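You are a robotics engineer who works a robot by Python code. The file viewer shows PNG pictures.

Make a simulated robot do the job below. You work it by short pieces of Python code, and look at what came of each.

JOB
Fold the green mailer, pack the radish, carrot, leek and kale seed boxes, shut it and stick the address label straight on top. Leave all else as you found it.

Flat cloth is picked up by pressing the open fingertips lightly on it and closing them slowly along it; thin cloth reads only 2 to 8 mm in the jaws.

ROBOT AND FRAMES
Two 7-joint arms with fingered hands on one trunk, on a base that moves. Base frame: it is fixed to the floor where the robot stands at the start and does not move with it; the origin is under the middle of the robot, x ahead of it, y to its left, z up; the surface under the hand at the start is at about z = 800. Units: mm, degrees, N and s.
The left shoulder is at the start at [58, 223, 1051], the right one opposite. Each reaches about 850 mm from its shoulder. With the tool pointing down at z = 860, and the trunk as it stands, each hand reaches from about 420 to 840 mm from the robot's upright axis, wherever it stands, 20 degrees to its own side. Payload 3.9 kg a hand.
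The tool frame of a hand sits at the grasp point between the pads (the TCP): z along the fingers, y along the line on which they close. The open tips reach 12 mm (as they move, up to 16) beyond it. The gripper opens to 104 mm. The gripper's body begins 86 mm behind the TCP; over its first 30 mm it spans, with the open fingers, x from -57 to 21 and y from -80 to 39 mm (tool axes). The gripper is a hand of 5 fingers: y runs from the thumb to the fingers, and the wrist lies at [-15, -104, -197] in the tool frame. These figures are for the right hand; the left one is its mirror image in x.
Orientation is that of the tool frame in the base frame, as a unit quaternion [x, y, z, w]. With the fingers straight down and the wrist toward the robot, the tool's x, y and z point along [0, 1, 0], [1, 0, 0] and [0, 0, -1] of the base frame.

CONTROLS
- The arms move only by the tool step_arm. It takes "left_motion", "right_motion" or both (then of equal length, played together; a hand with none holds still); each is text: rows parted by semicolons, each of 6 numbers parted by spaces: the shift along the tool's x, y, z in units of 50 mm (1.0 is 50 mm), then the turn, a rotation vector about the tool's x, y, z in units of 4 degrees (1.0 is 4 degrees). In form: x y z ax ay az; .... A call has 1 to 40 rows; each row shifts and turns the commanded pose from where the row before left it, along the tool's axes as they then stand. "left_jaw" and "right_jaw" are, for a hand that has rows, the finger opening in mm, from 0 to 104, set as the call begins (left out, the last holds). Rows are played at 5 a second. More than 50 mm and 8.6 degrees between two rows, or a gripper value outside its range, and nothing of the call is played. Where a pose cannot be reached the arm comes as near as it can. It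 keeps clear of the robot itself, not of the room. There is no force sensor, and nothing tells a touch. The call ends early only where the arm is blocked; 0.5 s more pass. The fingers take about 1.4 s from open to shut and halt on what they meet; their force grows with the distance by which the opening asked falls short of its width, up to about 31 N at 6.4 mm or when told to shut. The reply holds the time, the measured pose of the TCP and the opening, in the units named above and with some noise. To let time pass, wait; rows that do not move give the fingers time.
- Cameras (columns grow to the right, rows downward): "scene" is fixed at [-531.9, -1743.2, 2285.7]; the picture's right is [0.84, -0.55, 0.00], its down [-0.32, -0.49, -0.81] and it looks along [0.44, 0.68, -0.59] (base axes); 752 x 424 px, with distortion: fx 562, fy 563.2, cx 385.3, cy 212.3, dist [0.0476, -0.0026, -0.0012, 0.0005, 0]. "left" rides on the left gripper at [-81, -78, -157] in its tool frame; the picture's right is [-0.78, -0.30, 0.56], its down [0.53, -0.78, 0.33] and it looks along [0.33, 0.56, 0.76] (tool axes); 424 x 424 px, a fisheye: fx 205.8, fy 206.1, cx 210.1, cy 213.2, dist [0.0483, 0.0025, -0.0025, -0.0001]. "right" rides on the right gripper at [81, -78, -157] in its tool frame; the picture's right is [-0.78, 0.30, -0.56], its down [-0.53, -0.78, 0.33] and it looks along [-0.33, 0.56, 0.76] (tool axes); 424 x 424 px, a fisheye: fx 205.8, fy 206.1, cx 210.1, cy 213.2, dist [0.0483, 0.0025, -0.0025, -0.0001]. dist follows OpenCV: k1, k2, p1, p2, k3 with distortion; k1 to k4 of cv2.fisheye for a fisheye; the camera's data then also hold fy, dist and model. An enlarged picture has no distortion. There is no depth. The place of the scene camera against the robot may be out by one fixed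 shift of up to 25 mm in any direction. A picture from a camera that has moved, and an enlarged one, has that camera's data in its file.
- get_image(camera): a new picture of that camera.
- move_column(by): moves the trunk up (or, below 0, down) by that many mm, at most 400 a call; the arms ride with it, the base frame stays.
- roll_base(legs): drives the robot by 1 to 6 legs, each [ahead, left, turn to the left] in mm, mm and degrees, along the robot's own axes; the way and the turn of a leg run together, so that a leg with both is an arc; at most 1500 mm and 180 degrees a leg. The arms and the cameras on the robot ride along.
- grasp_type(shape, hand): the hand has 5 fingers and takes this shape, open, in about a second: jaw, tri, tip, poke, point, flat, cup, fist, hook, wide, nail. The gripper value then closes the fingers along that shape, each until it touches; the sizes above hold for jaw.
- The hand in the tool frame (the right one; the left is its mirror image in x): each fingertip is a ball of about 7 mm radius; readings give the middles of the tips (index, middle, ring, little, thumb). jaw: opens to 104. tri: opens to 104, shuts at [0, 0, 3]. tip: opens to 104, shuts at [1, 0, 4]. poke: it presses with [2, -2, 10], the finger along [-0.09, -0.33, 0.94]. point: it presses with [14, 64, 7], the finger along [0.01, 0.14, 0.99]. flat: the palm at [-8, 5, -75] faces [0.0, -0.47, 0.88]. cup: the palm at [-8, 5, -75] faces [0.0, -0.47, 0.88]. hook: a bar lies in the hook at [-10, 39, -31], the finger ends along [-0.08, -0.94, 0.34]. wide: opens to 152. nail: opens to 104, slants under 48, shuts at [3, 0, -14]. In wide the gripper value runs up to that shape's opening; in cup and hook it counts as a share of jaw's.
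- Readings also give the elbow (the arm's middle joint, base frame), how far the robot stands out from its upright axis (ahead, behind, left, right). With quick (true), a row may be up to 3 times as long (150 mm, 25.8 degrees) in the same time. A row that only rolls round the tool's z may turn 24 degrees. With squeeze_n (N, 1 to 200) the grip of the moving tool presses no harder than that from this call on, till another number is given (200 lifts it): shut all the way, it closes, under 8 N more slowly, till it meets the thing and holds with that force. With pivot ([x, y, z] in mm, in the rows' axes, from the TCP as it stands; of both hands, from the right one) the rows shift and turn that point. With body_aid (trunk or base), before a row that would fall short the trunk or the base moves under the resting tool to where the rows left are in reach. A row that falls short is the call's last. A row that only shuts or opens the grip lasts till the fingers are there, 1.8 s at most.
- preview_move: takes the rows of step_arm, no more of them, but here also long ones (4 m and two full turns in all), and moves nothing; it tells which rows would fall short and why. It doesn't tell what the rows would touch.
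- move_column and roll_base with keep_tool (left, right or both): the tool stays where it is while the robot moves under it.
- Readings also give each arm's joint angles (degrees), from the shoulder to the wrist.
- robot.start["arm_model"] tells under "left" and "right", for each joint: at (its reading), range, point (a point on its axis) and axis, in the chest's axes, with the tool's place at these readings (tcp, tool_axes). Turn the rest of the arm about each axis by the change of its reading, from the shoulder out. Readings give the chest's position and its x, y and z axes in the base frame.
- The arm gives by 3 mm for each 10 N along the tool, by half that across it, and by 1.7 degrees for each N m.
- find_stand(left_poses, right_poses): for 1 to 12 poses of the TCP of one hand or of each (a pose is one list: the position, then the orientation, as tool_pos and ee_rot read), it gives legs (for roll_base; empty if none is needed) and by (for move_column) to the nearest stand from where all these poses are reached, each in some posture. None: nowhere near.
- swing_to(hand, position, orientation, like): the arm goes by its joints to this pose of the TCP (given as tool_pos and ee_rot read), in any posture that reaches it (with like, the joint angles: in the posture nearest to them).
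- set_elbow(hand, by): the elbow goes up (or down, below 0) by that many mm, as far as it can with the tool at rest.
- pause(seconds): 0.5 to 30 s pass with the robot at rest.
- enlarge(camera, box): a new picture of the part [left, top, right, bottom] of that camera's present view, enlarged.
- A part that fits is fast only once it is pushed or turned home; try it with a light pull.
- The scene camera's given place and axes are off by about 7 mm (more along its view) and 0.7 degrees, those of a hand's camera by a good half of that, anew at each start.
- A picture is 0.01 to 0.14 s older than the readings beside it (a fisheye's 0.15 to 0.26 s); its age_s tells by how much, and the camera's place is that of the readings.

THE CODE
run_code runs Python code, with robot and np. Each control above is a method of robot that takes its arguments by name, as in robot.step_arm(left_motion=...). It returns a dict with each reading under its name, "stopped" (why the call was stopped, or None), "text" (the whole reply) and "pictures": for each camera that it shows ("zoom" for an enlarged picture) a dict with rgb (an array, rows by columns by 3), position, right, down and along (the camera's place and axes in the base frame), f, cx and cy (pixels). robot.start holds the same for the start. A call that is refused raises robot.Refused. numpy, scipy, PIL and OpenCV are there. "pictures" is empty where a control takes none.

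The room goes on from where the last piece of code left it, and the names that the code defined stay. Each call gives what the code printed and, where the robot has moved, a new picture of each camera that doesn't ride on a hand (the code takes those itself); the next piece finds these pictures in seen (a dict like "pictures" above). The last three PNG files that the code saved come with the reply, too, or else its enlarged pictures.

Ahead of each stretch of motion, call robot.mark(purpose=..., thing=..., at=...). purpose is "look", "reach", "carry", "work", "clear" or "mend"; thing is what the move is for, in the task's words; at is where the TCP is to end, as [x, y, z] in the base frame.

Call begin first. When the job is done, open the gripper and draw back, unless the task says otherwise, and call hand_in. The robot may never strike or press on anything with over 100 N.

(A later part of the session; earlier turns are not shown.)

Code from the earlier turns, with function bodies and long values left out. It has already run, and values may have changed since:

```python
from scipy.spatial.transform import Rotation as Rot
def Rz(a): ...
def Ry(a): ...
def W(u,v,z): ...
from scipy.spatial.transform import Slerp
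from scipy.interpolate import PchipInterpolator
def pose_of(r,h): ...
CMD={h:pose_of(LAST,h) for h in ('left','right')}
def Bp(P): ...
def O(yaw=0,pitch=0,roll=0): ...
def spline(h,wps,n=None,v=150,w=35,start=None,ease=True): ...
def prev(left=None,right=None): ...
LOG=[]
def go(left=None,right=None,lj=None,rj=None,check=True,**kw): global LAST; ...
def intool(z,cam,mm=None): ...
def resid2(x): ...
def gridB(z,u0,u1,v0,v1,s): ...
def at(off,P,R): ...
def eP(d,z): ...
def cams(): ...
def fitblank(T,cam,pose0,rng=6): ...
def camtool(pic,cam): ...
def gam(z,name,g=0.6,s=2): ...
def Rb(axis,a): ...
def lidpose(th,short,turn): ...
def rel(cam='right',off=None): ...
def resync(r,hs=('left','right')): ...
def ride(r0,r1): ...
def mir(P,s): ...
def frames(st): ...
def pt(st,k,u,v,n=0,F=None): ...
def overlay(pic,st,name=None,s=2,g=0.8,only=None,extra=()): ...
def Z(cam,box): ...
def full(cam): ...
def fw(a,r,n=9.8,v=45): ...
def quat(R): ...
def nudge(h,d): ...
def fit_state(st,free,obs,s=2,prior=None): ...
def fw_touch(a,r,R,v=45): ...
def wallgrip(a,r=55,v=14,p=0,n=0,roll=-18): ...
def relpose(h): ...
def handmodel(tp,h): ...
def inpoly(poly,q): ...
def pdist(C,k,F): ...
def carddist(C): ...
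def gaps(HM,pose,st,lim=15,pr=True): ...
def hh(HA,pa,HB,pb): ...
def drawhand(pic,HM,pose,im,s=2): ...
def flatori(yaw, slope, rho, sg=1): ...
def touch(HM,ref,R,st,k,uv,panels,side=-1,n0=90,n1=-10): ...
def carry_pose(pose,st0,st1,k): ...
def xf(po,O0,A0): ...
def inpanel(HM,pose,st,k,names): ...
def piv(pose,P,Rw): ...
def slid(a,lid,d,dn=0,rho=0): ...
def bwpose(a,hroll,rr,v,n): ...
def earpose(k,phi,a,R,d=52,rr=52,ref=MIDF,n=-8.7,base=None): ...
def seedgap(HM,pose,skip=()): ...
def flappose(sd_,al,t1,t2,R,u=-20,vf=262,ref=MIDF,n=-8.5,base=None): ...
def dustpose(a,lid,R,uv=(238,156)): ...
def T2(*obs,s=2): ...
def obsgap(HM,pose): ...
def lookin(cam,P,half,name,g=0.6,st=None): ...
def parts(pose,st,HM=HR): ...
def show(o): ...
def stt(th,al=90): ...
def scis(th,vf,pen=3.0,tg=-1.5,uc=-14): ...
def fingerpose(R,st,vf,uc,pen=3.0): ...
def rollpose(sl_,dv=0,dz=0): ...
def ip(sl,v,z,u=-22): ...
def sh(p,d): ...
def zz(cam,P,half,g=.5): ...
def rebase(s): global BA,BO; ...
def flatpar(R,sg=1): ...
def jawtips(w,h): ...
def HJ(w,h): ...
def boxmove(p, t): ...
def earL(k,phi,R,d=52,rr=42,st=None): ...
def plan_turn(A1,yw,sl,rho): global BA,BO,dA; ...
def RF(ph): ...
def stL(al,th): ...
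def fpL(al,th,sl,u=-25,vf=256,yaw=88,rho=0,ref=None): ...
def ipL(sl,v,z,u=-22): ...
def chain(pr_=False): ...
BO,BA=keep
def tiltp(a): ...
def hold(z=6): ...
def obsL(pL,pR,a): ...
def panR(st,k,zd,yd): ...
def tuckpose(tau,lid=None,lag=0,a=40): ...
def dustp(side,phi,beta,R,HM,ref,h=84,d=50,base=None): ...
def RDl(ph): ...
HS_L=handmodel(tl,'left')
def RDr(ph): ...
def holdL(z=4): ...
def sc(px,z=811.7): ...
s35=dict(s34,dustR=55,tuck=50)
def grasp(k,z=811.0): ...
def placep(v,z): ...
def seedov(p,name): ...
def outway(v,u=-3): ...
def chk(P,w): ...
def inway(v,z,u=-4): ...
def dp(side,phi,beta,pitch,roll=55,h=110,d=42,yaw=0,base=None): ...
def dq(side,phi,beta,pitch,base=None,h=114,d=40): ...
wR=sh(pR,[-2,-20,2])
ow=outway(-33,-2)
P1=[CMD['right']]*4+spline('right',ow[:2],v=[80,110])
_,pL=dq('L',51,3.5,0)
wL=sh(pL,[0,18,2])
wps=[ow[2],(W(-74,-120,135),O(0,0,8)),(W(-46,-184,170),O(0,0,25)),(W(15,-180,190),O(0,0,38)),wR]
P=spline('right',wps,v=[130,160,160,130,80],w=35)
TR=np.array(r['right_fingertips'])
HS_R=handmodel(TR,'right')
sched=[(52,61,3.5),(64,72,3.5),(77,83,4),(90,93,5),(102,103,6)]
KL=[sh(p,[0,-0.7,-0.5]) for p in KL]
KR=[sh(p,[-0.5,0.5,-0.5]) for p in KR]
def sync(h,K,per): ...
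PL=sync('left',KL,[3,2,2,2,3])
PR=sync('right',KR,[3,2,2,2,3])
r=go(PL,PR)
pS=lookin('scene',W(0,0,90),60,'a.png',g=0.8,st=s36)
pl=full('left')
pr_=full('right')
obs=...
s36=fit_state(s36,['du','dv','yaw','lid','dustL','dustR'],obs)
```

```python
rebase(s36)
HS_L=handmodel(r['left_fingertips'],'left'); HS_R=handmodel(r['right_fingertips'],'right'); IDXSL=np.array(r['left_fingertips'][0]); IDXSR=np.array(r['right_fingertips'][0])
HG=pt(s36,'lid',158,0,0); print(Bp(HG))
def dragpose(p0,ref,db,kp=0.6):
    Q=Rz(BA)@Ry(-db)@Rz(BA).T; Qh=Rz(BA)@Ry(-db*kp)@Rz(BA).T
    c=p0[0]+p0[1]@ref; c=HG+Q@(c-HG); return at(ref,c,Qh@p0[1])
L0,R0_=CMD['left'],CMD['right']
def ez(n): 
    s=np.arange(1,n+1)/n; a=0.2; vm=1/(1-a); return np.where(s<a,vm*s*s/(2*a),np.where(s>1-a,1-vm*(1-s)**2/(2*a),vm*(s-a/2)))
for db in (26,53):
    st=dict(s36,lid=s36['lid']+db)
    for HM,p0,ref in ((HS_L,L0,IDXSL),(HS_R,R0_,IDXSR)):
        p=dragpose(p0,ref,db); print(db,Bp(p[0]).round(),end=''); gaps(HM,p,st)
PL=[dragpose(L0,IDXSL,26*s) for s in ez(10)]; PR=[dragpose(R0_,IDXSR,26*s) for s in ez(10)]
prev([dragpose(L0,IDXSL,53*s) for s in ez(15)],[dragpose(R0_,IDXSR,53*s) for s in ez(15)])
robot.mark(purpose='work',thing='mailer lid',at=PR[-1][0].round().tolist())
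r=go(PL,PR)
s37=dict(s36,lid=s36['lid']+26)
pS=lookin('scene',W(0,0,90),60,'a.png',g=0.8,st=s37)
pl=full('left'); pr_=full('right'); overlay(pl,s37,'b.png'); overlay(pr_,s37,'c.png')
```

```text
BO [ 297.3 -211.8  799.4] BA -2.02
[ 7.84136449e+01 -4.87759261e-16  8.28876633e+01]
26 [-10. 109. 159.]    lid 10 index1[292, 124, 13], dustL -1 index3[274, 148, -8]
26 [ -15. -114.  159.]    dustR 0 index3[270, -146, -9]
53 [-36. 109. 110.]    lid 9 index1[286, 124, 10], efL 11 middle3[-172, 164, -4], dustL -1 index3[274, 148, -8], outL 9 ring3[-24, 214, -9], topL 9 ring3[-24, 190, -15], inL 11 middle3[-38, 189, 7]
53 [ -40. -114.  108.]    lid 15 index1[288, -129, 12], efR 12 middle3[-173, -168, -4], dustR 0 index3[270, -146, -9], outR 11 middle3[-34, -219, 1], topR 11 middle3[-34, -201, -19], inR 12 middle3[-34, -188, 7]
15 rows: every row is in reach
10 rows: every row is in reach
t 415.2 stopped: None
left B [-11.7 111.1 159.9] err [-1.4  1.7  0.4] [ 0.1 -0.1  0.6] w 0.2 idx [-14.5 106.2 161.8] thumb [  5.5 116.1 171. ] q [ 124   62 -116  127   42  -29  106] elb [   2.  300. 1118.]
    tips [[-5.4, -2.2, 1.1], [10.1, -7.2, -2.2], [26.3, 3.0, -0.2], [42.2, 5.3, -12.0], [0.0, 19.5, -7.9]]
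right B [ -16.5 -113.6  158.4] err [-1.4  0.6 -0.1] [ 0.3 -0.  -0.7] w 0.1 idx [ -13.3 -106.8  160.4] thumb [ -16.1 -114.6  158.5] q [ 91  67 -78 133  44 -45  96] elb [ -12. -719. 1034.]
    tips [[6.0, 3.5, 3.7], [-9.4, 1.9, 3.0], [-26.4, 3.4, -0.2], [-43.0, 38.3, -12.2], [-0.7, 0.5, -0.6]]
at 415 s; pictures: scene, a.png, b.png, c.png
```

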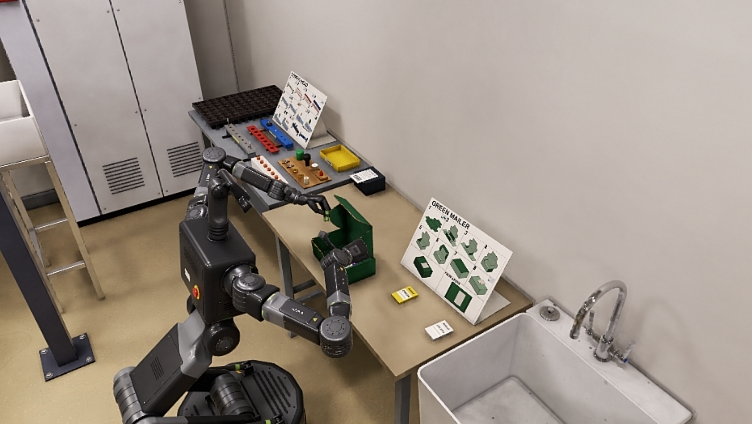

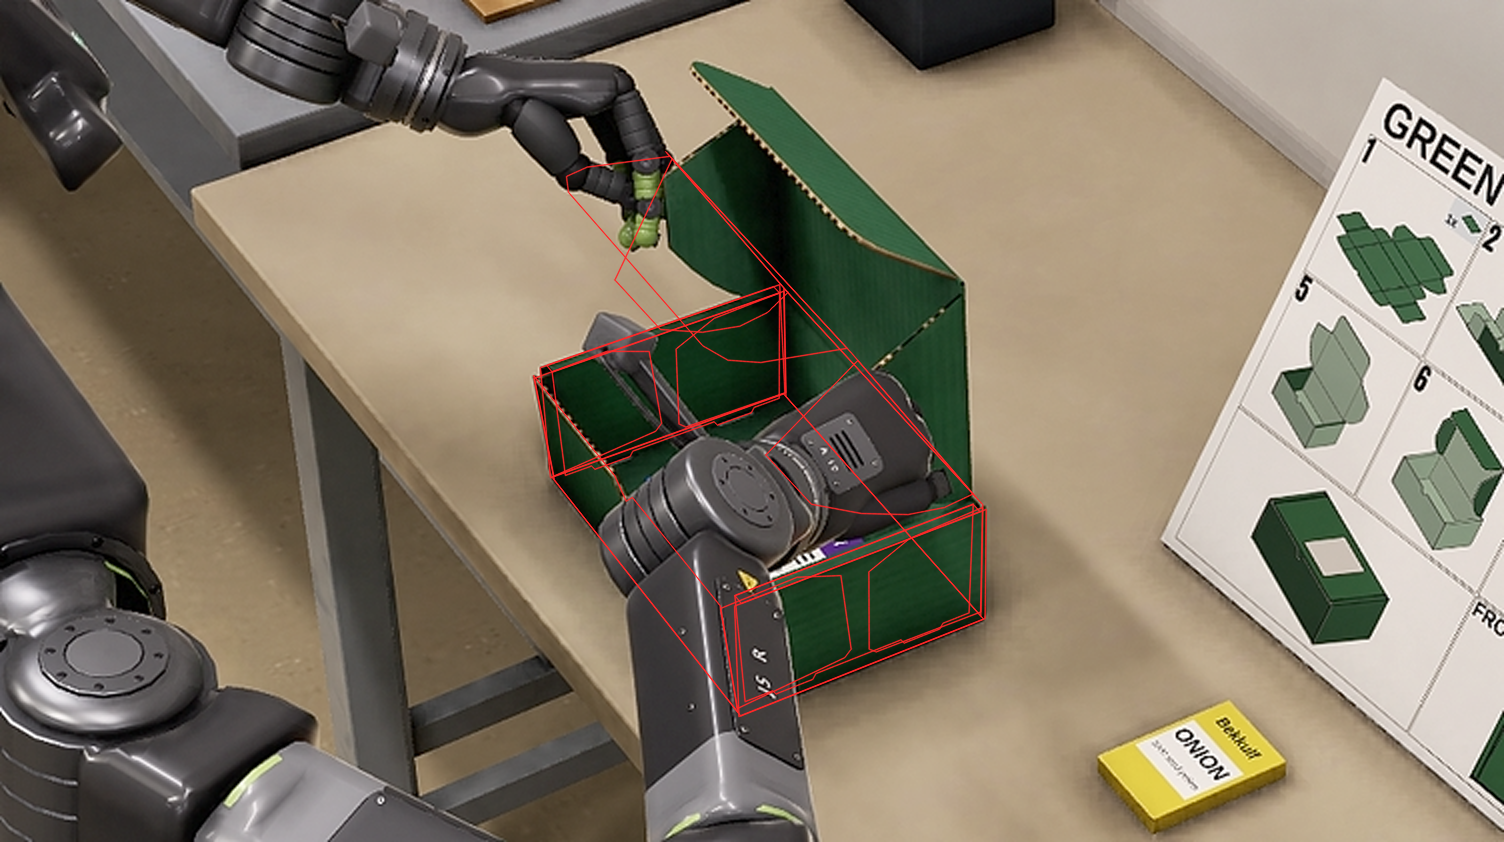

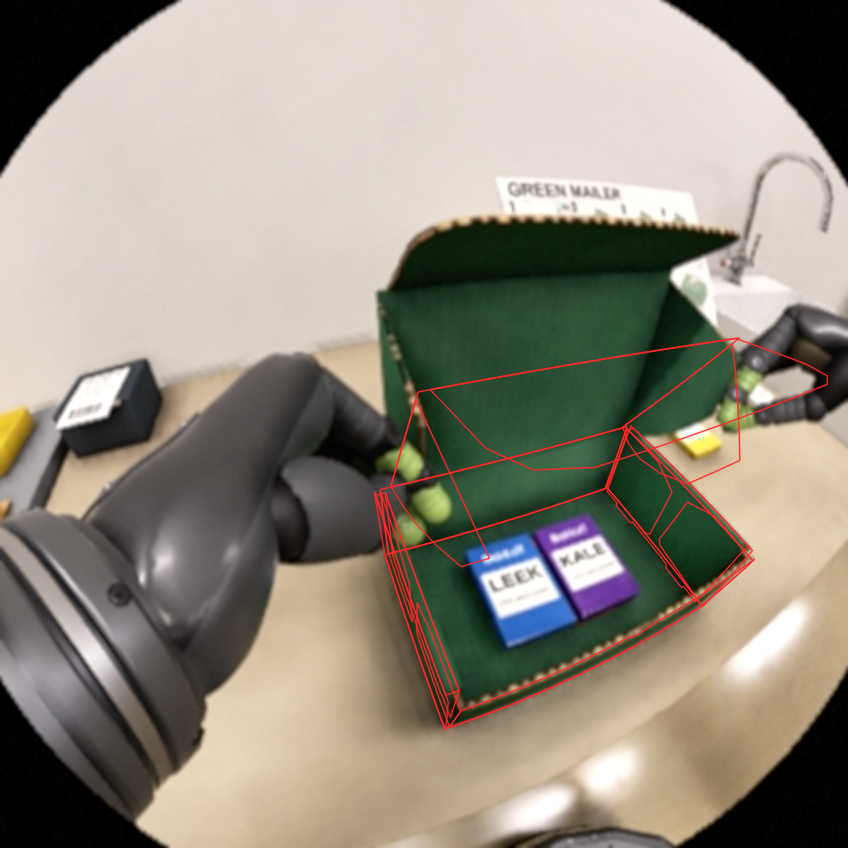

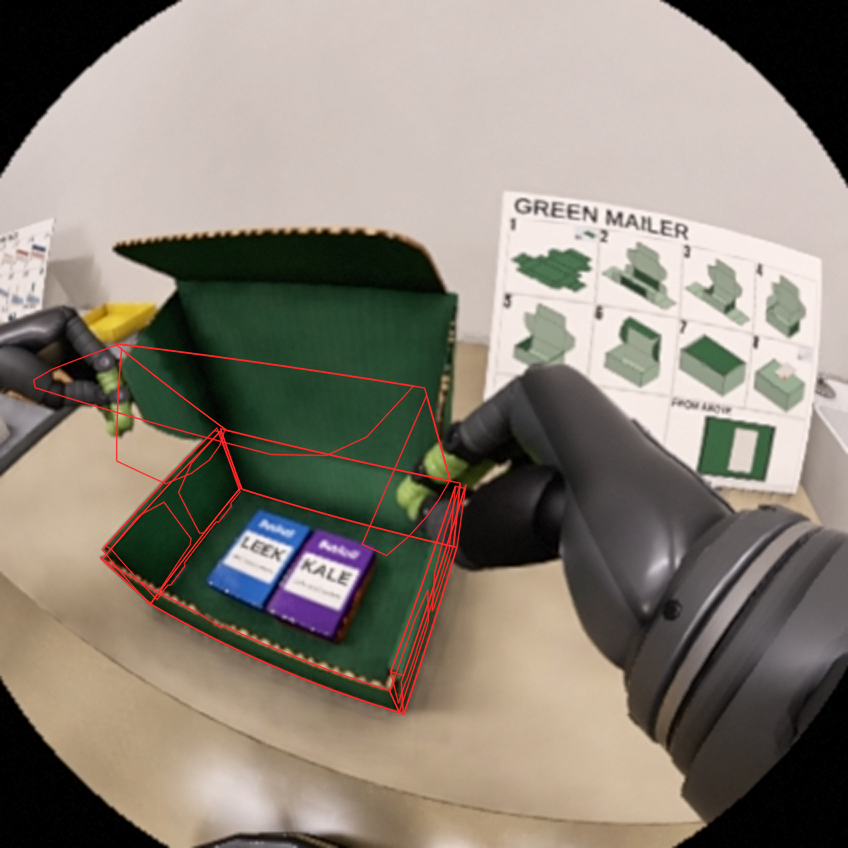

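```python
obs=[(pS,'dustL',(276.5,179.2),(668,176)),(pS,'dustL',(224,179.2),(669,246)),(pS,'lid',(308,-107.7),(964,282)),(pS,'tuck',(382.5,80),(697,72)),
(pl,'lid',(308,107.7),(378,293)),(pl,'lid',(308,-107.7),(670,268)),(pl,'dustR',(276.5,-179.2),(735,350)),(pl,'dustR',(224,-179.2),(722,408)),
(pr_,'lid',(308,107.7),(178,280)),(pr_,'lid',(308,-107.7),(456,293)),(pr_,'dustL',(276.5,179.2),(127,350)),(pr_,'dustL',(224,179.2),(134,408))]
obs=[o for o in obs if o[1]!='tuck']
s37=fit_state(dict(s36,dustL=70,dustR=75),['lid','dustL','dustR'],obs)
for h in ('left','right'):
    HM=handmodel(r[h+'_fingertips'],h); gaps(HM,pose_of(r,h),s37,lim=25)
a=lookin('left',pt(s37,'dustL',250,170),60,'a.png',g=0.7,st=s37)
b=lookin('right',pt(s37,'dustR',250,-170),60,'b.png',g=0.7,st=s37)
overlay(pS,s37,'c.png')
```

```text
{'lid': 1.8, 'dustL': 86.6, 'dustR': 73.7} res [-0.6 -6.2  1.9 -3.6  3.1 -0.9 -1.6 -3.  -0.7  0.5  5.7 -1.5 -5.1  1.
  1.  -2.7  2.7 -0.9 -5.6  5.7  9.4  8.1]
    dustL -6 thumb3[247, 180, -4]
    dustR -4 middle2[249, -182, -5]
at 415 s; pictures: a.png, b.png, c.png
```

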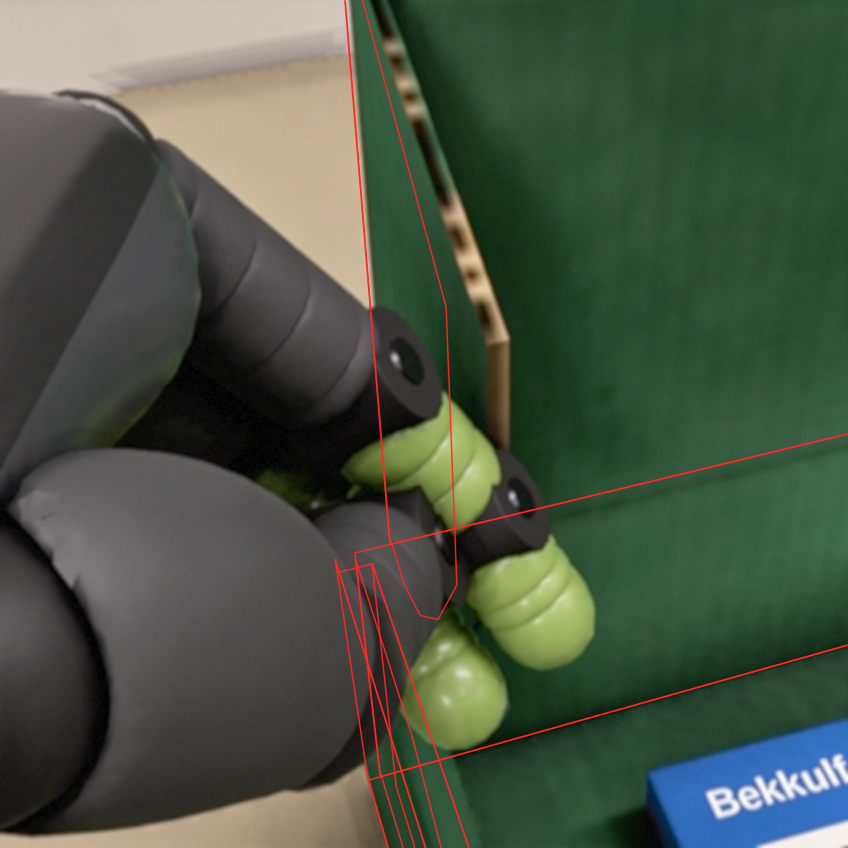

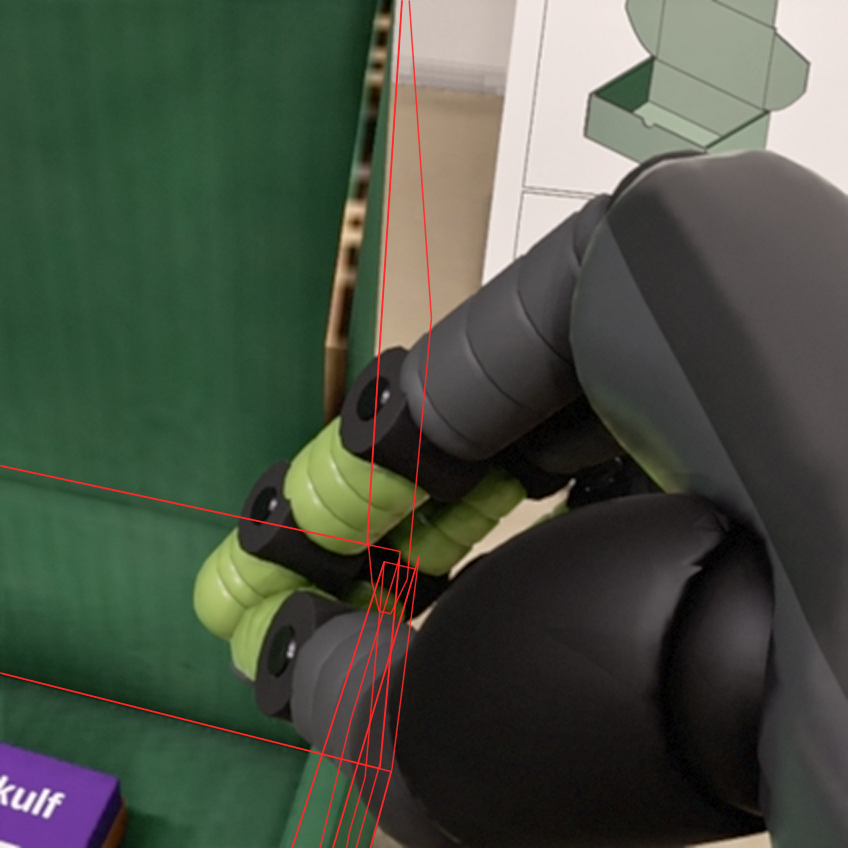

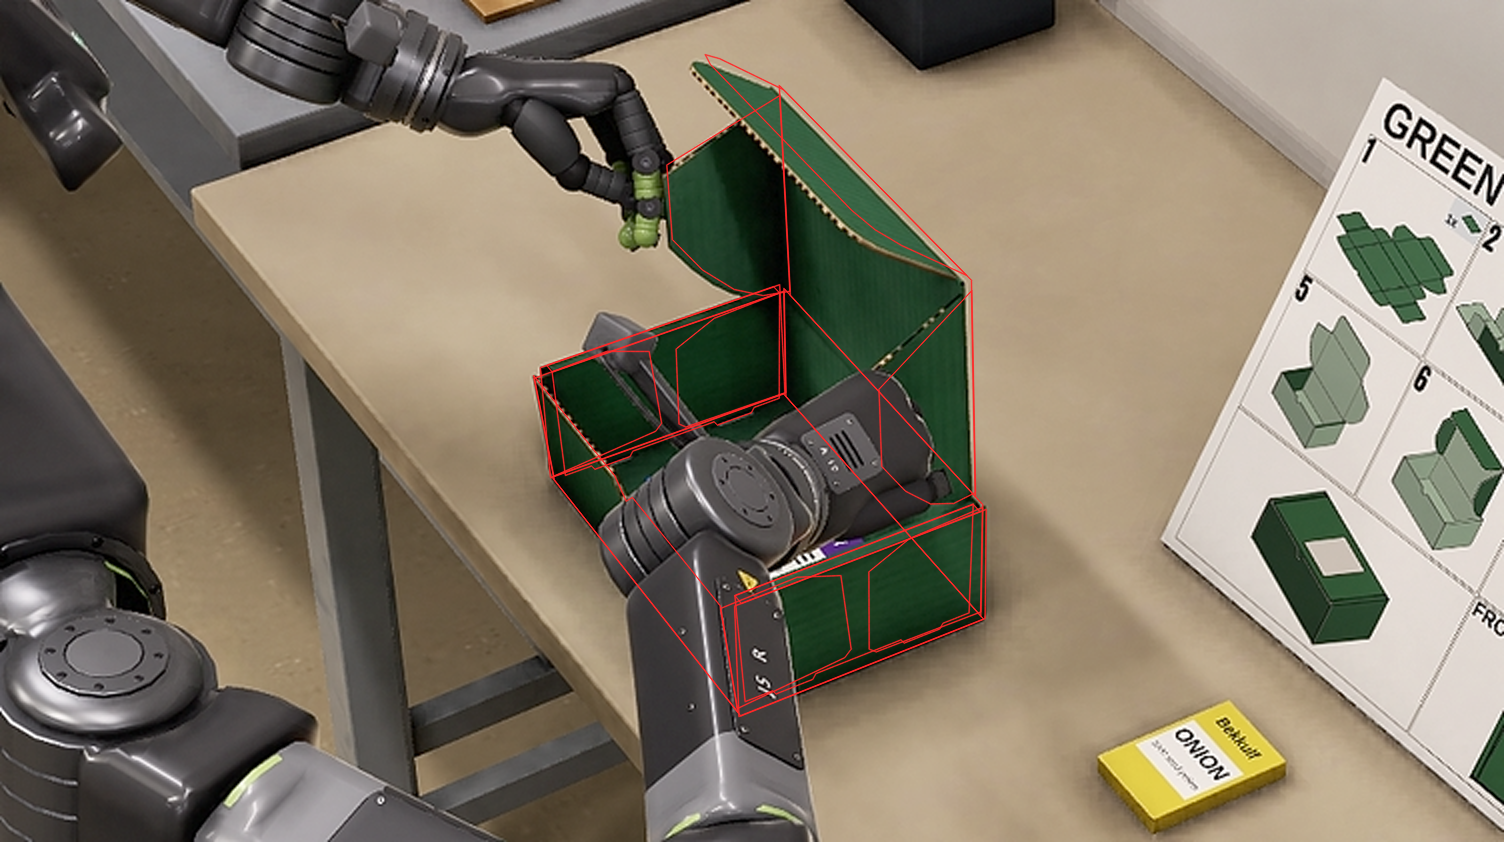

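```python
obs=[(pS,'dustL',(276.5,179.2),(668,178)),(pS,'dustL',(224,179.2),(669,246)),(pS,'lid',(308,-107.7),(964,284)),(a,'dustL',(276.5,179.2),(499,340)),(b,'dustR',(276.5,-179.2),(334,347)),
(pl,'lid',(308,107.7),(378,293)),(pr_,'lid',(308,-107.7),(456,293))]
s37=fit_state(dict(s36,dustL=90,dustR=90),['lid','dustL','dustR'],obs)
for h in ('left','right'):
    HM=handmodel(r[h+'_fingertips'],h); gaps(HM,pose_of(r,h),s37,lim=25)
overlay(pl,s37,'a.png'); overlay(pr_,s37,'b.png'); overlay(pS,s37,'c.png')
print([ (i,l[1]['clock']) for i,l in enumerate(LOG)][-5:])
```

```text
{'lid': 3.8, 'dustL': 90.4, 'dustR': 82.9} res [-2.1 -1.6  2.1  1.6 -1.4 -0.3 -0.2 -0.8  0.  -0.3 -0.4 -1.2  1.6  0.9]
    dustL -1 thumb3[250, 176, -9]
    dustR 0 middle2[239, -185, -7]
[(102, 402.1), (103, 405.7), (104, 409.8), (105, 412.7), (106, 415.2)]
at 415 s; pictures: a.png, b.png, c.png
```

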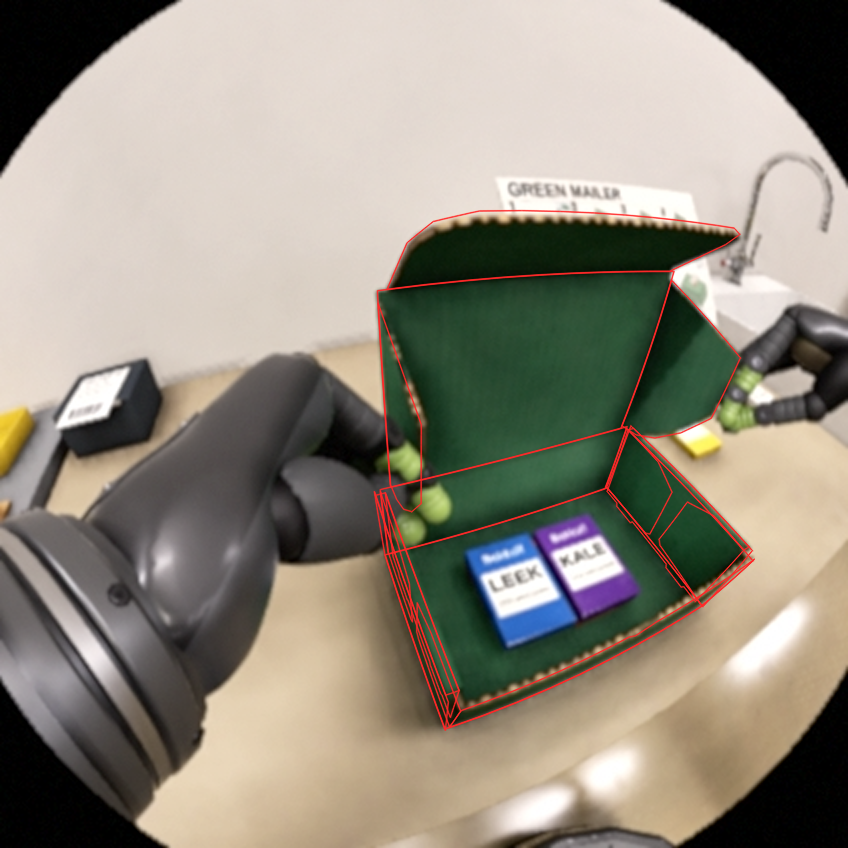

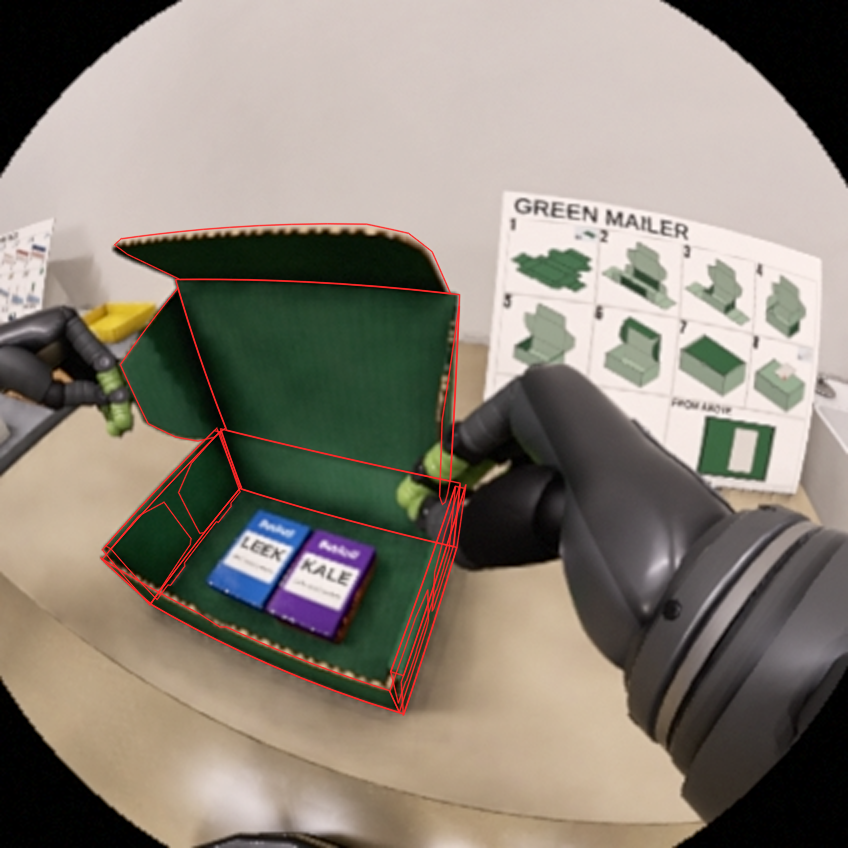

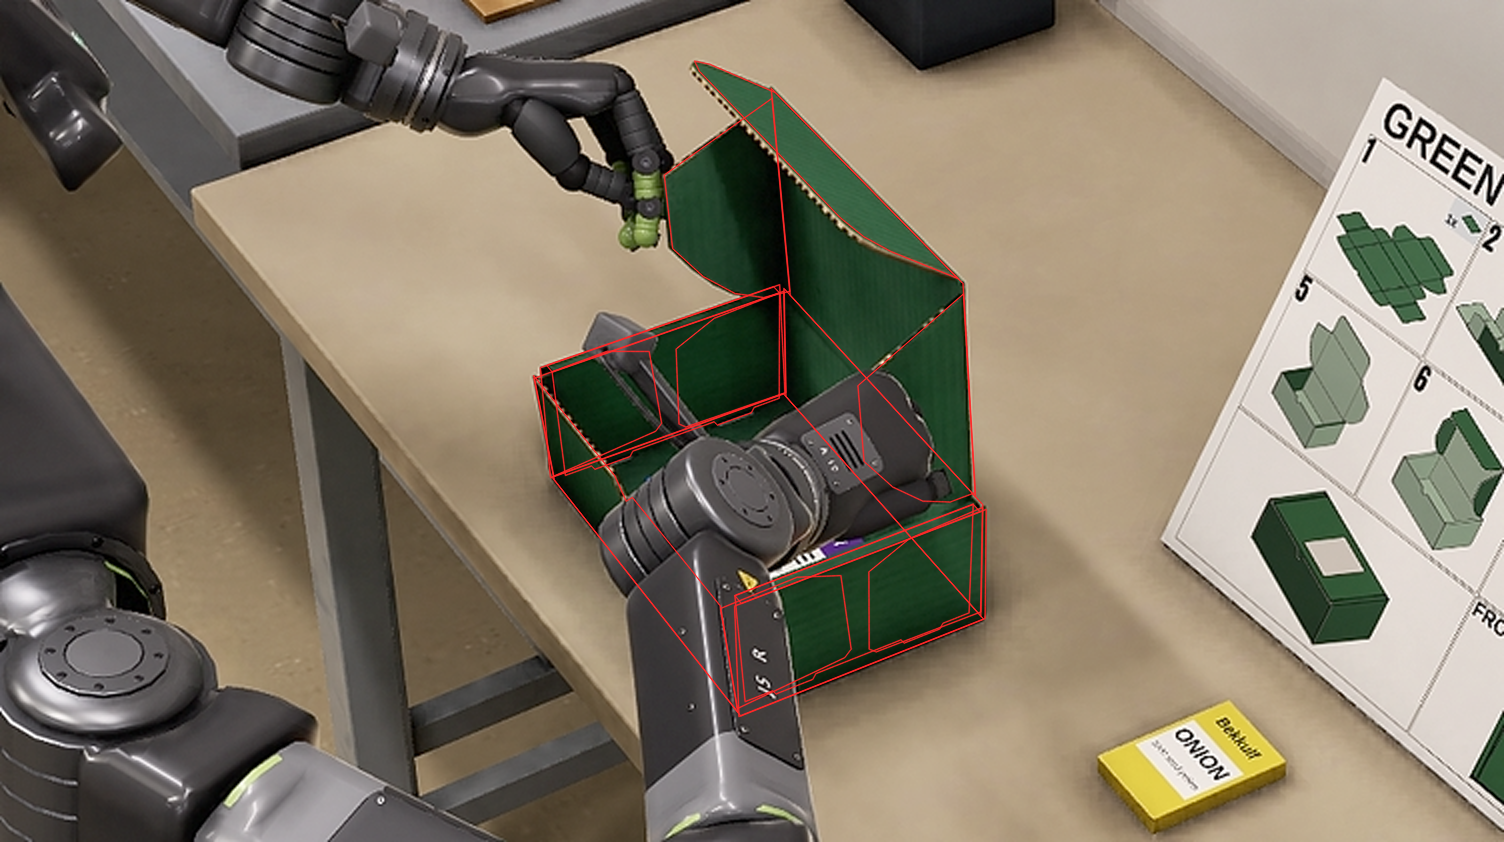

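```python
def Tpose(st,psi,w,dt=20,vt=80,hd=(108,45),phi=97):
    s=dict(st,dustL=phi); F=frames(s)
    I=pt(s,'tuck',308+dt,vt,-8.8,F); Th=pt(s,'dustL',158+hd[0],107.7+hd[1],-9.9,F)
    tp=jawtips(w,'left'); a=tp[0]-tp[4]; L_=np.linalg.norm(a)
    b=I-Th; e=b/np.linalg.norm(b); Q=F['tuck'][0]
    row=Q@np.array([-1,0,0.]); row-=e*(row@e); row/=np.linalg.norm(row); row=Rot.from_rotvec(e*np.radians(psi)).apply(row)
    a/=L_; x=np.array([1,0,0.]); x-=a*(x@a); x/=np.linalg.norm(x)
    R=np.array([e,row,np.cross(e,row)]).T@np.array([a,x,np.cross(a,x)])
    return s,at(tp[4],Th,R),np.linalg.norm(b)-L_
def rot_h(p,db):
    Q=Rz(BA)@Ry(-db)@Rz(BA).T; return piv(p,HG,Q)
for psi in (-30,-15,0,15,30):
    s,p,dl=Tpose(s37,psi,63)
    HM=HJ(63,'left')
    print('psi',psi,'dl',round(dl,1),'z',(Rz(BA).T@p[1][:,2]).round(2),'y',(Rz(BA).T@p[1][:,1]).round(2),'wrist',Bp(p[0]+p[1]@[15,-104,-197]).round(),Bp(rot_h(p,47)[0]+rot_h(p,47)[1]@[15,-104,-197]).round())
    gaps(HM,p,s,lim=20); gaps(HM,rot_h(p,47),dict(s,lid=s['lid']+47),lim=20)
    F=frames(s); print('   tips on tuck',[(F['tuck'][0].T@(p[0]+p[1]@t-F['tuck'][1])).round().tolist() for t in jawtips(63,'left')[:4]])
```

```text
psi -30 dl 0.6 z [-0.65 -0.76 -0.02] y [ 0.48 -0.44  0.76] wrist [135. 284. 134.] [ 80. 284. 159.]
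    lid -1 middle3[316, 72, 0], tuck -3 middle3[314, 72, -6], dustL 0 thumb3[266, 153, -10]
    lid -1 middle3[316, 72, 0], tuck -3 middle3[314, 72, -6], dustL 0 thumb3[266, 153, -10]
   tips on tuck [[328.0, 80.0, -8.0], [314.0, 72.0, -6.0], [297.0, 66.0, -6.0], [276.0, 72.0, -10.0]]
psi -15 dl 0.6 z [-0.47 -0.87 -0.17] y [ 0.49 -0.42  0.76] wrist [100. 308. 164.] [ 34. 308. 154.]
    lid -0 middle3[316, 75, -2], tuck -1 middle3[312, 75, -8], dustL 0 thumb3[266, 153, -10]
    lid -0 middle3[316, 75, -2], tuck -1 middle3[312, 75, -8], dustL 0 thumb3[266, 153, -10]
   tips on tuck [[328.0, 80.0, -8.0], [312.0, 75.0, -8.0], [295.0, 74.0, -10.0], [276.0, 84.0, -16.0]]
psi 0 dl 0.6 z [-0.25 -0.92 -0.31] y [ 0.5  -0.4   0.77] wrist [ 59. 320. 192.] [-15. 320. 143.]
    lid 1 middle3[317, 79, -4], tuck -0 index3[328, 80, -8], dustL 0 thumb3[266, 153, -10]
    lid 1 middle3[317, 79, -4], tuck -0 index3[328, 80, -8], dustL 0 thumb3[266, 153, -10]
   tips on tuck [[328.0, 80.0, -8.0], [311.0, 79.0, -10.0], [295.0, 82.0, -14.0], [280.0, 96.0, -21.0]]
psi 15 dl 0.6 z [-0.02 -0.9  -0.43] y [ 0.5  -0.38  0.78] wrist [ 13. 320. 217.] [-64. 320. 126.]
    lid 3 middle3[319, 83, -5], tuck -0 index3[328, 80, -8], dustL 0 thumb3[266, 153, -10]
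    lid 3 middle3[319, 83, -5], tuck -0 index3[328, 80, -8], dustL 0 thumb3[266, 153, -10]
   tips on tuck [[328.0, 80.0, -8.0], [311.0, 83.0, -11.0], [297.0, 90.0, -17.0], [286.0, 108.0, -24.0]]
psi 30 dl 0.6 z [ 0.21 -0.83 -0.52] y [ 0.49 -0.36  0.79] wrist [-34. 307. 235.] [-110.  307.  105.]
    lid 5 middle3[321, 87, -5], tuck -0 index3[328, 80, -8], dustL 0 thumb3[266, 153, -10]
    lid 5 middle3[321, 87, -5], tuck -0 index3[328, 80, -8], dustL 0 thumb3[266, 153, -10], outL 20 thumb2[-41, 229, -8], topL 20 thumb2[-41, 192, -29]
   tips on tuck [[328.0, 80.0, -8.0], [313.0, 87.0, -13.0], [301.0, 97.0, -19.0], [296.0, 117.0, -27.0]]
at 415 s; pictures: none, as the robot has not moved
```

```python
WT=66
sT,pT,dl=Tpose(s37,8,WT,hd=(105,45),phi=98); print(dl); HT=HJ(WT,'left')
nT=Rz(BA).T@frames(s37)['tuck'][0]@[0,0,-1]; print(nT)
def slerp(Ra,Rb,t): return Slerp([0,1],Rot.from_matrix(np.array([Ra,Rb])))(t).as_matrix()
L0=CMD['left']; R0c=CMD['right']
pre=sh(pT,nT*9+[0,48,0])
KL=[(sh(L0,[-4,40,8])[0],slerp(L0[1],pT[1],0.25)),(sh(pre,[-18,16,-10])[0],slerp(L0[1],pT[1],0.75)),pre,sh(pT,nT*8+[0,22,0]),sh(pT,nT*6+[0,2,0]),pT]
per=[4,4,3,3,3,2]
rp=lambda phi: dq('R',phi,4.8,0,base=s37,h=110,d=42)[1]
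KR=[(sh(R0c,[-4,-34,2])[0],slerp(R0c[1],rp(60)[1],0.3)),(sh(rp(60),[-16,-22,-10])[0],slerp(R0c[1],rp(60)[1],0.8)),sh(rp(60),[-1,-6,0]),rp(77),rp(95),rp(99)]
PL=sync('left',KL,per); PR=sync('right',KR,per)
sr=dict(s37,dustL=54,dustR=60)
for i,(pa,pb) in enumerate(zip(PL,PR)):
    w_=min(WT,i*0.2*45)
    g=gaps(HJ(w_,'left'),pa,sr,pr=False); g2=gaps(HS_R,pb,sr,pr=False)
    f=lambda g:[(k,round(v[0]),v[1],v[2].round().astype(int).tolist()) for k,v in g.items() if v[0]<10]
    print(i,f(g),f(g2))
AL=[rot_h(pT,48*s) for s in ez(14)]; AR=[dragpose(KR[-1],IDXSR,48*s) for s in ez(14)]
prev(PL+AL,PR+AR)
gaps(HT,AL[-1],dict(sT,lid=sT['lid']+48),lim=25); gaps(HS_R,AR[-1],dict(sT,dustR=99,lid=sT['lid']+48),lim=25); print(hh(HT,AL[-1],HS_R,AR[-1]),hh(HT,pT,HS_R,KR[-1]))
```

```text
-0.25072840018917475
[6.32418447e-01 1.88375167e-18 7.74626948e-01]
0 [('dustL', -9, 'middle1', [260, 173, 1])] [('dustR', -6, 'middle1', [257, -182, -4])]
1 [('dustL', -7, 'middle2', [251, 178, 2])] [('dustR', 2, 'middle2', [251, -190, -5])]
2 [('dustL', -9, 'middle2', [249, 180, 0])] [('dustR', 8, 'middle2', [246, -196, -6])]
3 [('dustL', -6, 'middle3', [250, 182, -1])] []
4 [('dustL', -6, 'index2', [280, 178, -1])] []
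5 [('dustL', -3, 'index3', [286, 166, -3])] [('dustR', 7, 'index3', [248, -195, -2])]
6 [] [('dustR', 5, 'index3', [254, -186, -11])]
7 [] [('dustR', 9, 'index3', [258, -178, -17])]
8 [] [('dustR', 10, 'index3', [262, -171, -18])]
9 [] [('dustR', 7, 'index3', [265, -162, -16])]
10 [('dustL', 8, 'thumb3', [270, 170, -18])] [('dustR', 3, 'index3', [267, -157, -11])]
11 [('dustL', 2, 'thumb3', [270, 166, -12])] [('dustR', -3, 'index3', [267, -155, -6])]
12 [('dustL', -6, 'thumb3', [269, 160, -4])] [('dustR', -8, 'index3', [267, -154, 0])]
13 [('tuck', 8, 'index3', [328, 102, -17]), ('dustL', -7, 'thumb3', [269, 162, -3])] [('dustR', -9, 'thumb3', [266, -160, 1])]
14 [('tuck', 8, 'index3', [328, 94, -17]), ('dustL', -8, 'thumb2', [268, 165, -3])] [('dustR', -9, 'index2', [277, -150, 0])]
15 [('tuck', 7, 'index3', [328, 86, -16]), ('dustL', -8, 'thumb2', [268, 161, 3])] [('dustR', -9, 'index2', [282, -148, -1])]
16 [('lid', 9, 'middle3', [323, 83, -9]), ('tuck', 6, 'index3', [328, 82, -15]), ('dustL', -9, 'thumb2', [271, 164, -2])] [('dustR', -8, 'index2', [282, -147, 2])]
17 [('lid', 7, 'middle3', [322, 81, -8]), ('tuck', 4, 'index3', [328, 81, -13]), ('dustL', -11, 'thumb2', [269, 165, 0])] [('dustR', -9, 'middle2', [263, -148, 0])]
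18 [('lid', 3, 'middle3', [319, 81, -5]), ('tuck', 0, 'index3', [328, 80, -9]), ('dustL', -10, 'thumb2', [267, 166, 2])] [('dustR', -9, 'index2', [288, -145, -1])]
33 rows: every row is in reach
    lid 3 middle3[319, 81, -5], tuck 0 index3[328, 80, -9], efL 21 thumb3[-183, 170, -5], dustL 0 thumb3[263, 153, -10], outL 19 thumb2[-34, 228, -9], topL 19 thumb2[-34, 190, -28], inL 20 thumb3[-33, 178, 8]
    lid 21 index1[285, -131, 20], efR 17 middle3[-177, -170, -6], dustR 0 index3[266, -154, -9], outR 15 middle3[-32, -223, -1], topR 15 middle3[-32, -198, -23], inR 16 middle3[-32, -184, 9]
(188, 'index3', 'index3') (188, 'index3', 'index3')
at 415 s; pictures: scene
```

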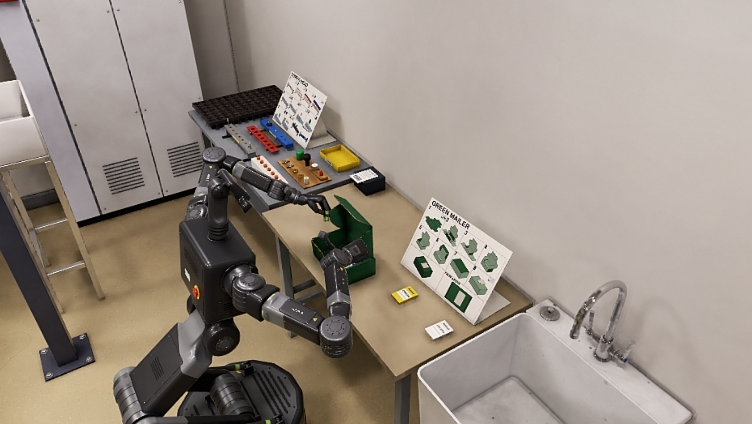

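```python
KL=[(sh(L0,[-16,58,10])[0],slerp(L0[1],pT[1],0.25)),(sh(pre,[-16,26,-4])[0],slerp(L0[1],pT[1],0.8)),pre,sh(pT,nT*8+[0,22,0]),sh(pT,nT*7+[0,3,0]),sh(pT,nT*4+[0,-0.5,0])]
KR=[(sh(R0c,[-5,-40,3])[0],slerp(R0c[1],rp(60)[1],0.3)),(sh(rp(60),[-14,-28,-8])[0],slerp(R0c[1],rp(60)[1],0.8)),sh(rp(60),[-1,-6,0]),rp(77),rp(95),rp(99)]
per=[4,4,3,3,3,2]
PL=sync('left',KL,per); PR=sync('right',KR,per)
ok=True
for i,(pa,pb) in list(enumerate(zip(PL,PR)))[:11]:
    w_=min(WT,i*0.2*45)
    g=gaps(HJ(w_,'left'),pa,sr,pr=False); g2=gaps(HS_R,pb,sr,pr=False)
    print(i,f(g),f(g2))
    if 2<=i<=9 and min(v[0] for v in g.values())<0: ok=False
if ok:
    robot.mark(purpose='mend',thing='dust flaps and lid of the mailer',at=PL[-1][0].round().tolist())
    r=go(PL,PR,lj=WT)
    s38=dict(s37,dustL=98,dustR=99)
    pS=lookin('scene',W(0,0,90),60,'a.png',g=0.8,st=s38)
    pl=full('left'); pr_=full('right'); overlay(pl,s38,'b.png'); overlay(pr_,s38,'c.png')
```

```text
0 [('dustL', -7, 'middle1', [261, 183, -1])] [('dustR', -3, 'middle1', [258, -184, -5])]
1 [('dustL', 6, 'middle2', [252, 194, -3])] [('dustR', 5, 'middle2', [252, -192, -8])]
2 [] []
3 [] []
4 [('dustL', 7, 'index3', [278, 195, -3])] []
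5 [('dustL', 9, 'index3', [293, 177, -10])] []
6 [] []
7 [] []
8 [] []
9 [] [('dustR', 9, 'index3', [266, -163, -18])]
10 [('dustL', 8, 'thumb3', [270, 170, -18])] [('dustR', 3, 'index3', [267, -157, -11])]
19 rows: every row is in reach
t 419.6 stopped: None
left B [ 50.   99.  224.5] err [-0.1  1.3  2.5] [0.5 0.1 0.6] w 65.2 idx [ 63.1  80.6 257.2] thumb [ 29.  110.6 192.6] q [ 108   46 -113   80   34   55   93] elb [  80.  242. 1083.]
    tips [[-6.5, 39.0, 3.6], [11.6, 39.7, 3.8], [27.7, 41.1, -0.3], [43.7, 41.9, -12.2], [-1.4, -39.8, 3.3]]
right B [  23.4 -116.6  187.5] err [ 0.3 -0.1 -0.4] [ 0.4 -0.1 -0.5] w 0.1 idx [  26.9 -109.7  188.6] thumb [  23.9 -117.6  187.5] q [102  60 -79 115  78 -52  78] elb [  27. -704. 1063.]
    tips [[6.0, 3.5, 3.7], [-9.4, 1.9, 3.0], [-26.4, 3.4, -0.2], [-43.0, 38.3, -12.2], [-0.7, 0.5, -0.6]]
at 420 s; pictures: scene, a.png, b.png, c.png
```

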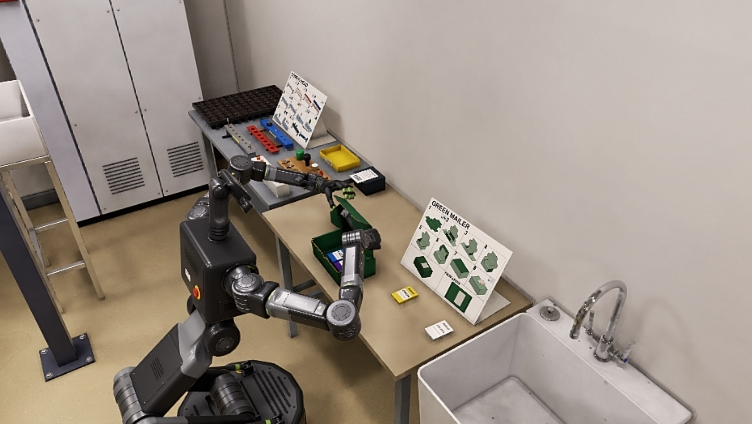

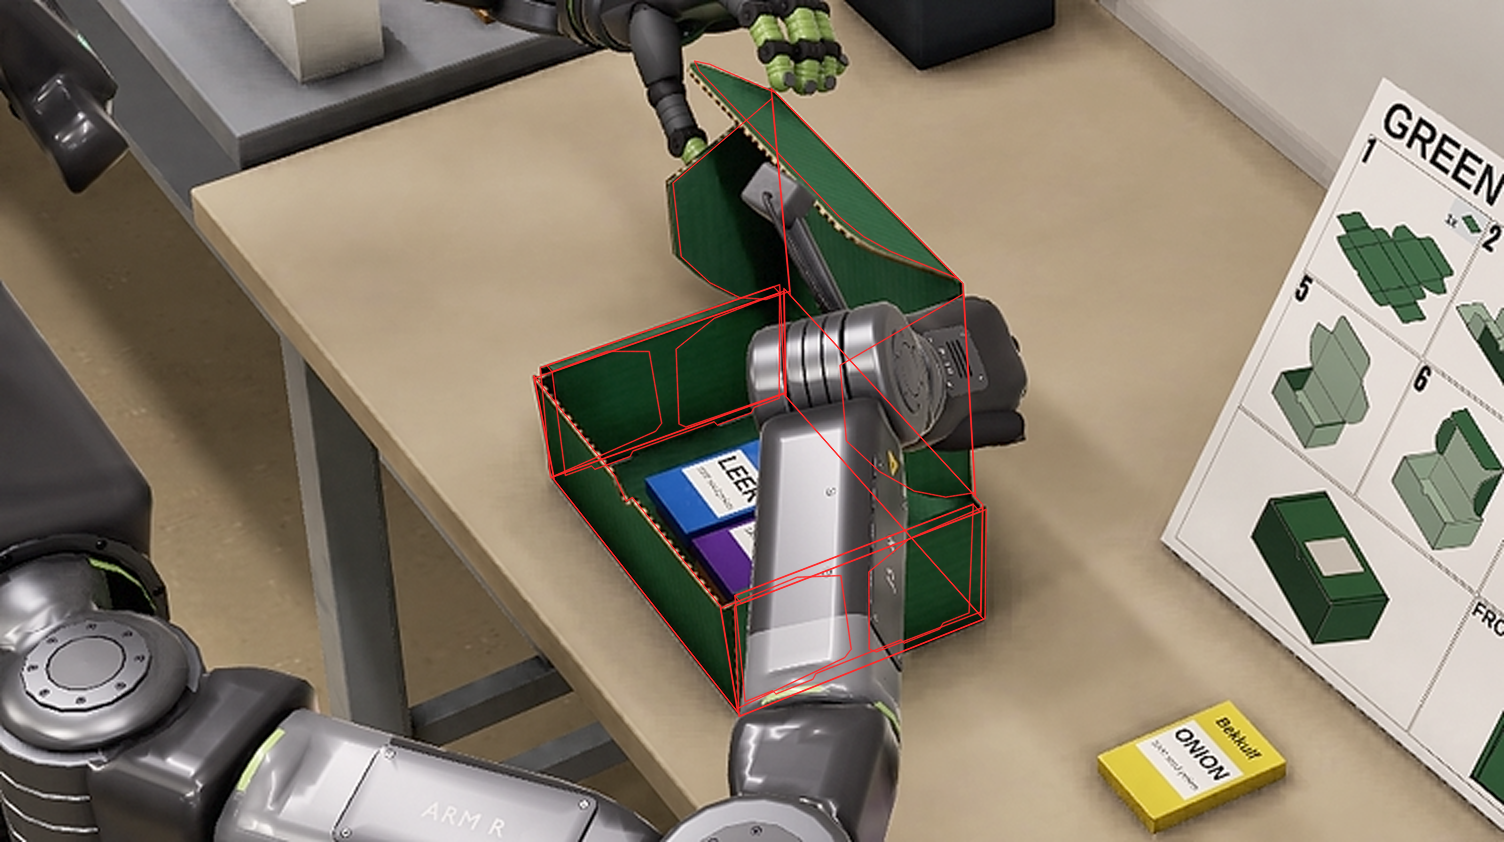

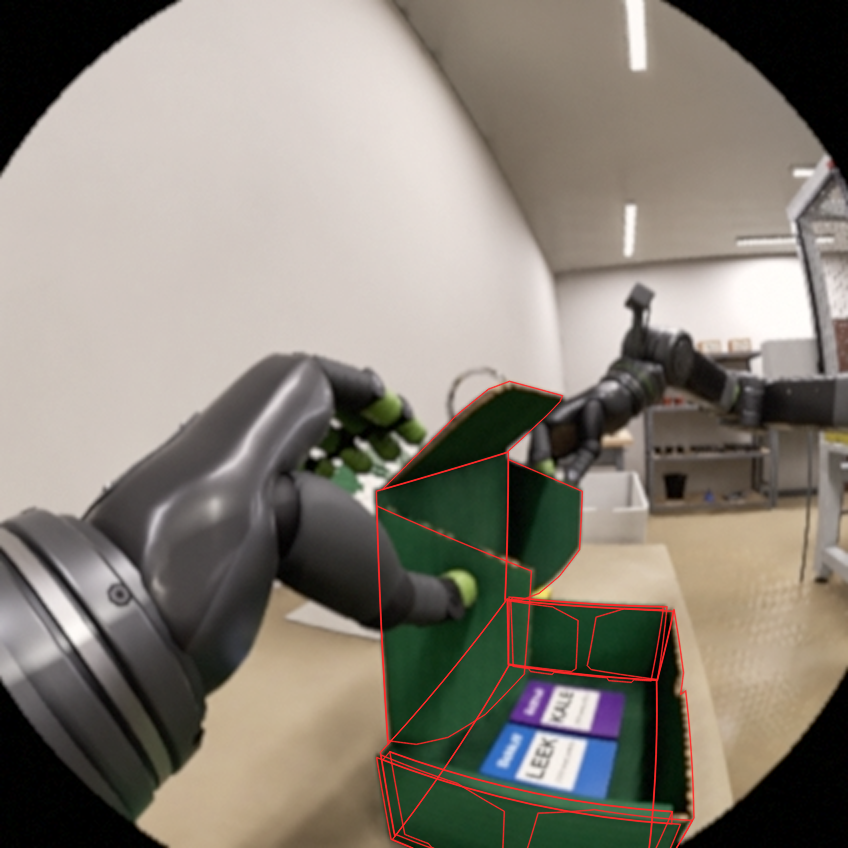

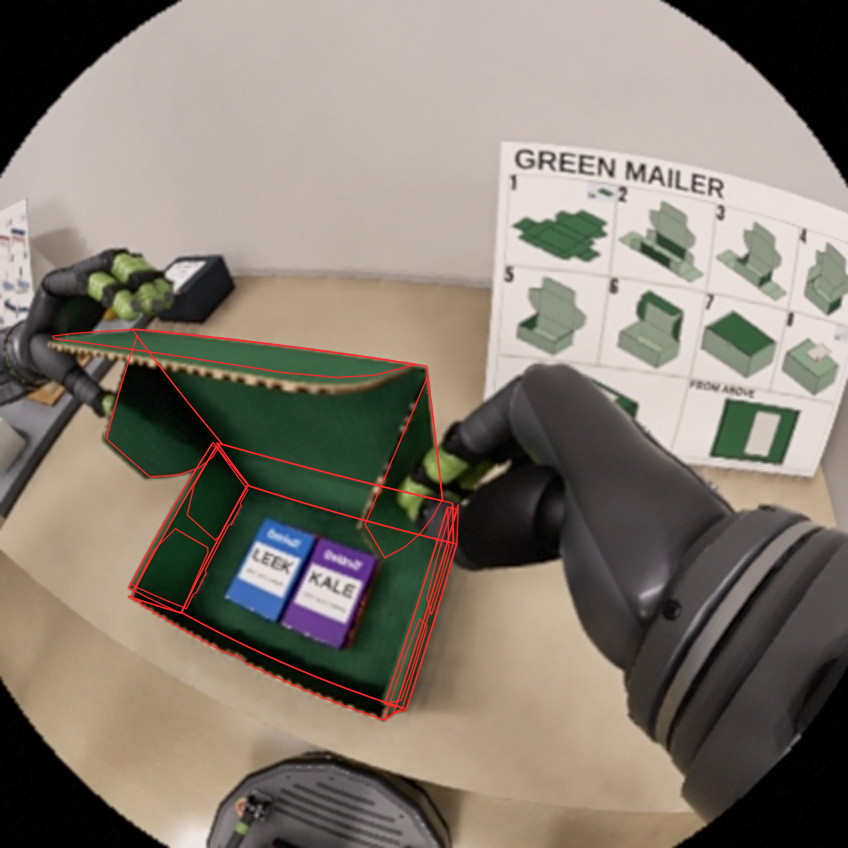

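```python
s38=dict(s38,tuck=51,lid=4.2)
HT=handmodel(r['left_fingertips'],'left'); pa=pose_of(r,'left'); gaps(HT,pa,s38,lim=20)
for k in np.arange(0,20,0.5):
    g=gaps(HT,sh(pa,-nT*k),s38,pr=False)
    if min(g['lid'][0],g['tuck'][0]+4)<-0.5: break
print(k); gaps(HT,sh(pa,-nT*k),s38,lim=20)
pT2=sh(CMD['left'],-nT*k+[0,-0.7,0]); Rp0=CMD['right']
ss=ez(10)
PL=[sh(CMD['left'],-nT*k*t) for t in (0.4,0.85)]+[rot_h(pT2,24*s) for s in ss]
PR=[Rp0]*2+[dragpose(Rp0,IDXSR,24*s) for s in ss]
robot.mark(purpose='work',thing='mailer lid',at=PL[-1][0].round().tolist())
r=go(PL,PR)
s39=dict(s38,lid=s38['lid']+24,tuck=56)
pS=lookin('scene',W(0,0,90),60,'a.png',g=0.8,st=s39)
pl=full('left'); pr_=full('right'); overlay(pl,s39,'b.png'); overlay(pr_,s39,'c.png')
```

```text
lid 10 middle3[324, 82, -10], tuck 7 index3[328, 81, -16], dustL -1 thumb3[270, 150, -9]
11.0
    lid -1 middle3[315, 82, -2], tuck -4 index3[329, 81, -5], dustL 0 thumb3[262, 157, -10]
12 rows: every row is in reach
t 422.3 stopped: None
left B [ -8.9  98.7 192.5] err [-2.   1.6  4.6] [-0.  -0.5  0.1] w 46.6 idx [-10.8  82.7 221. ] thumb [-12.9 106.5 164.7] q [ 101   53 -107   91   31   57   64] elb [  51.  269. 1054.]
    tips [[-5.7, 32.0, 4.0], [11.6, 34.3, 4.7], [27.9, 23.6, -0.3], [42.7, 24.8, -12.3], [-0.8, -29.0, 3.0]]
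right B [ -16.  -118.5  156.8] err [-0.7 -2.   0. ] [ 0.3 -0.3 -0.5] w 0.1 idx [ -12.8 -111.6  158.7] thumb [ -15.5 -119.5  156.9] q [ 92  68 -79 132  48 -44  93] elb [ -12. -724. 1038.]
    tips [[6.0, 3.5, 3.7], [-9.4, 1.9, 3.0], [-26.4, 3.4, -0.2], [-43.0, 38.3, -12.2], [-0.7, 0.5, -0.6]]
at 422 s; pictures: scene, a.png, b.png, c.png
```

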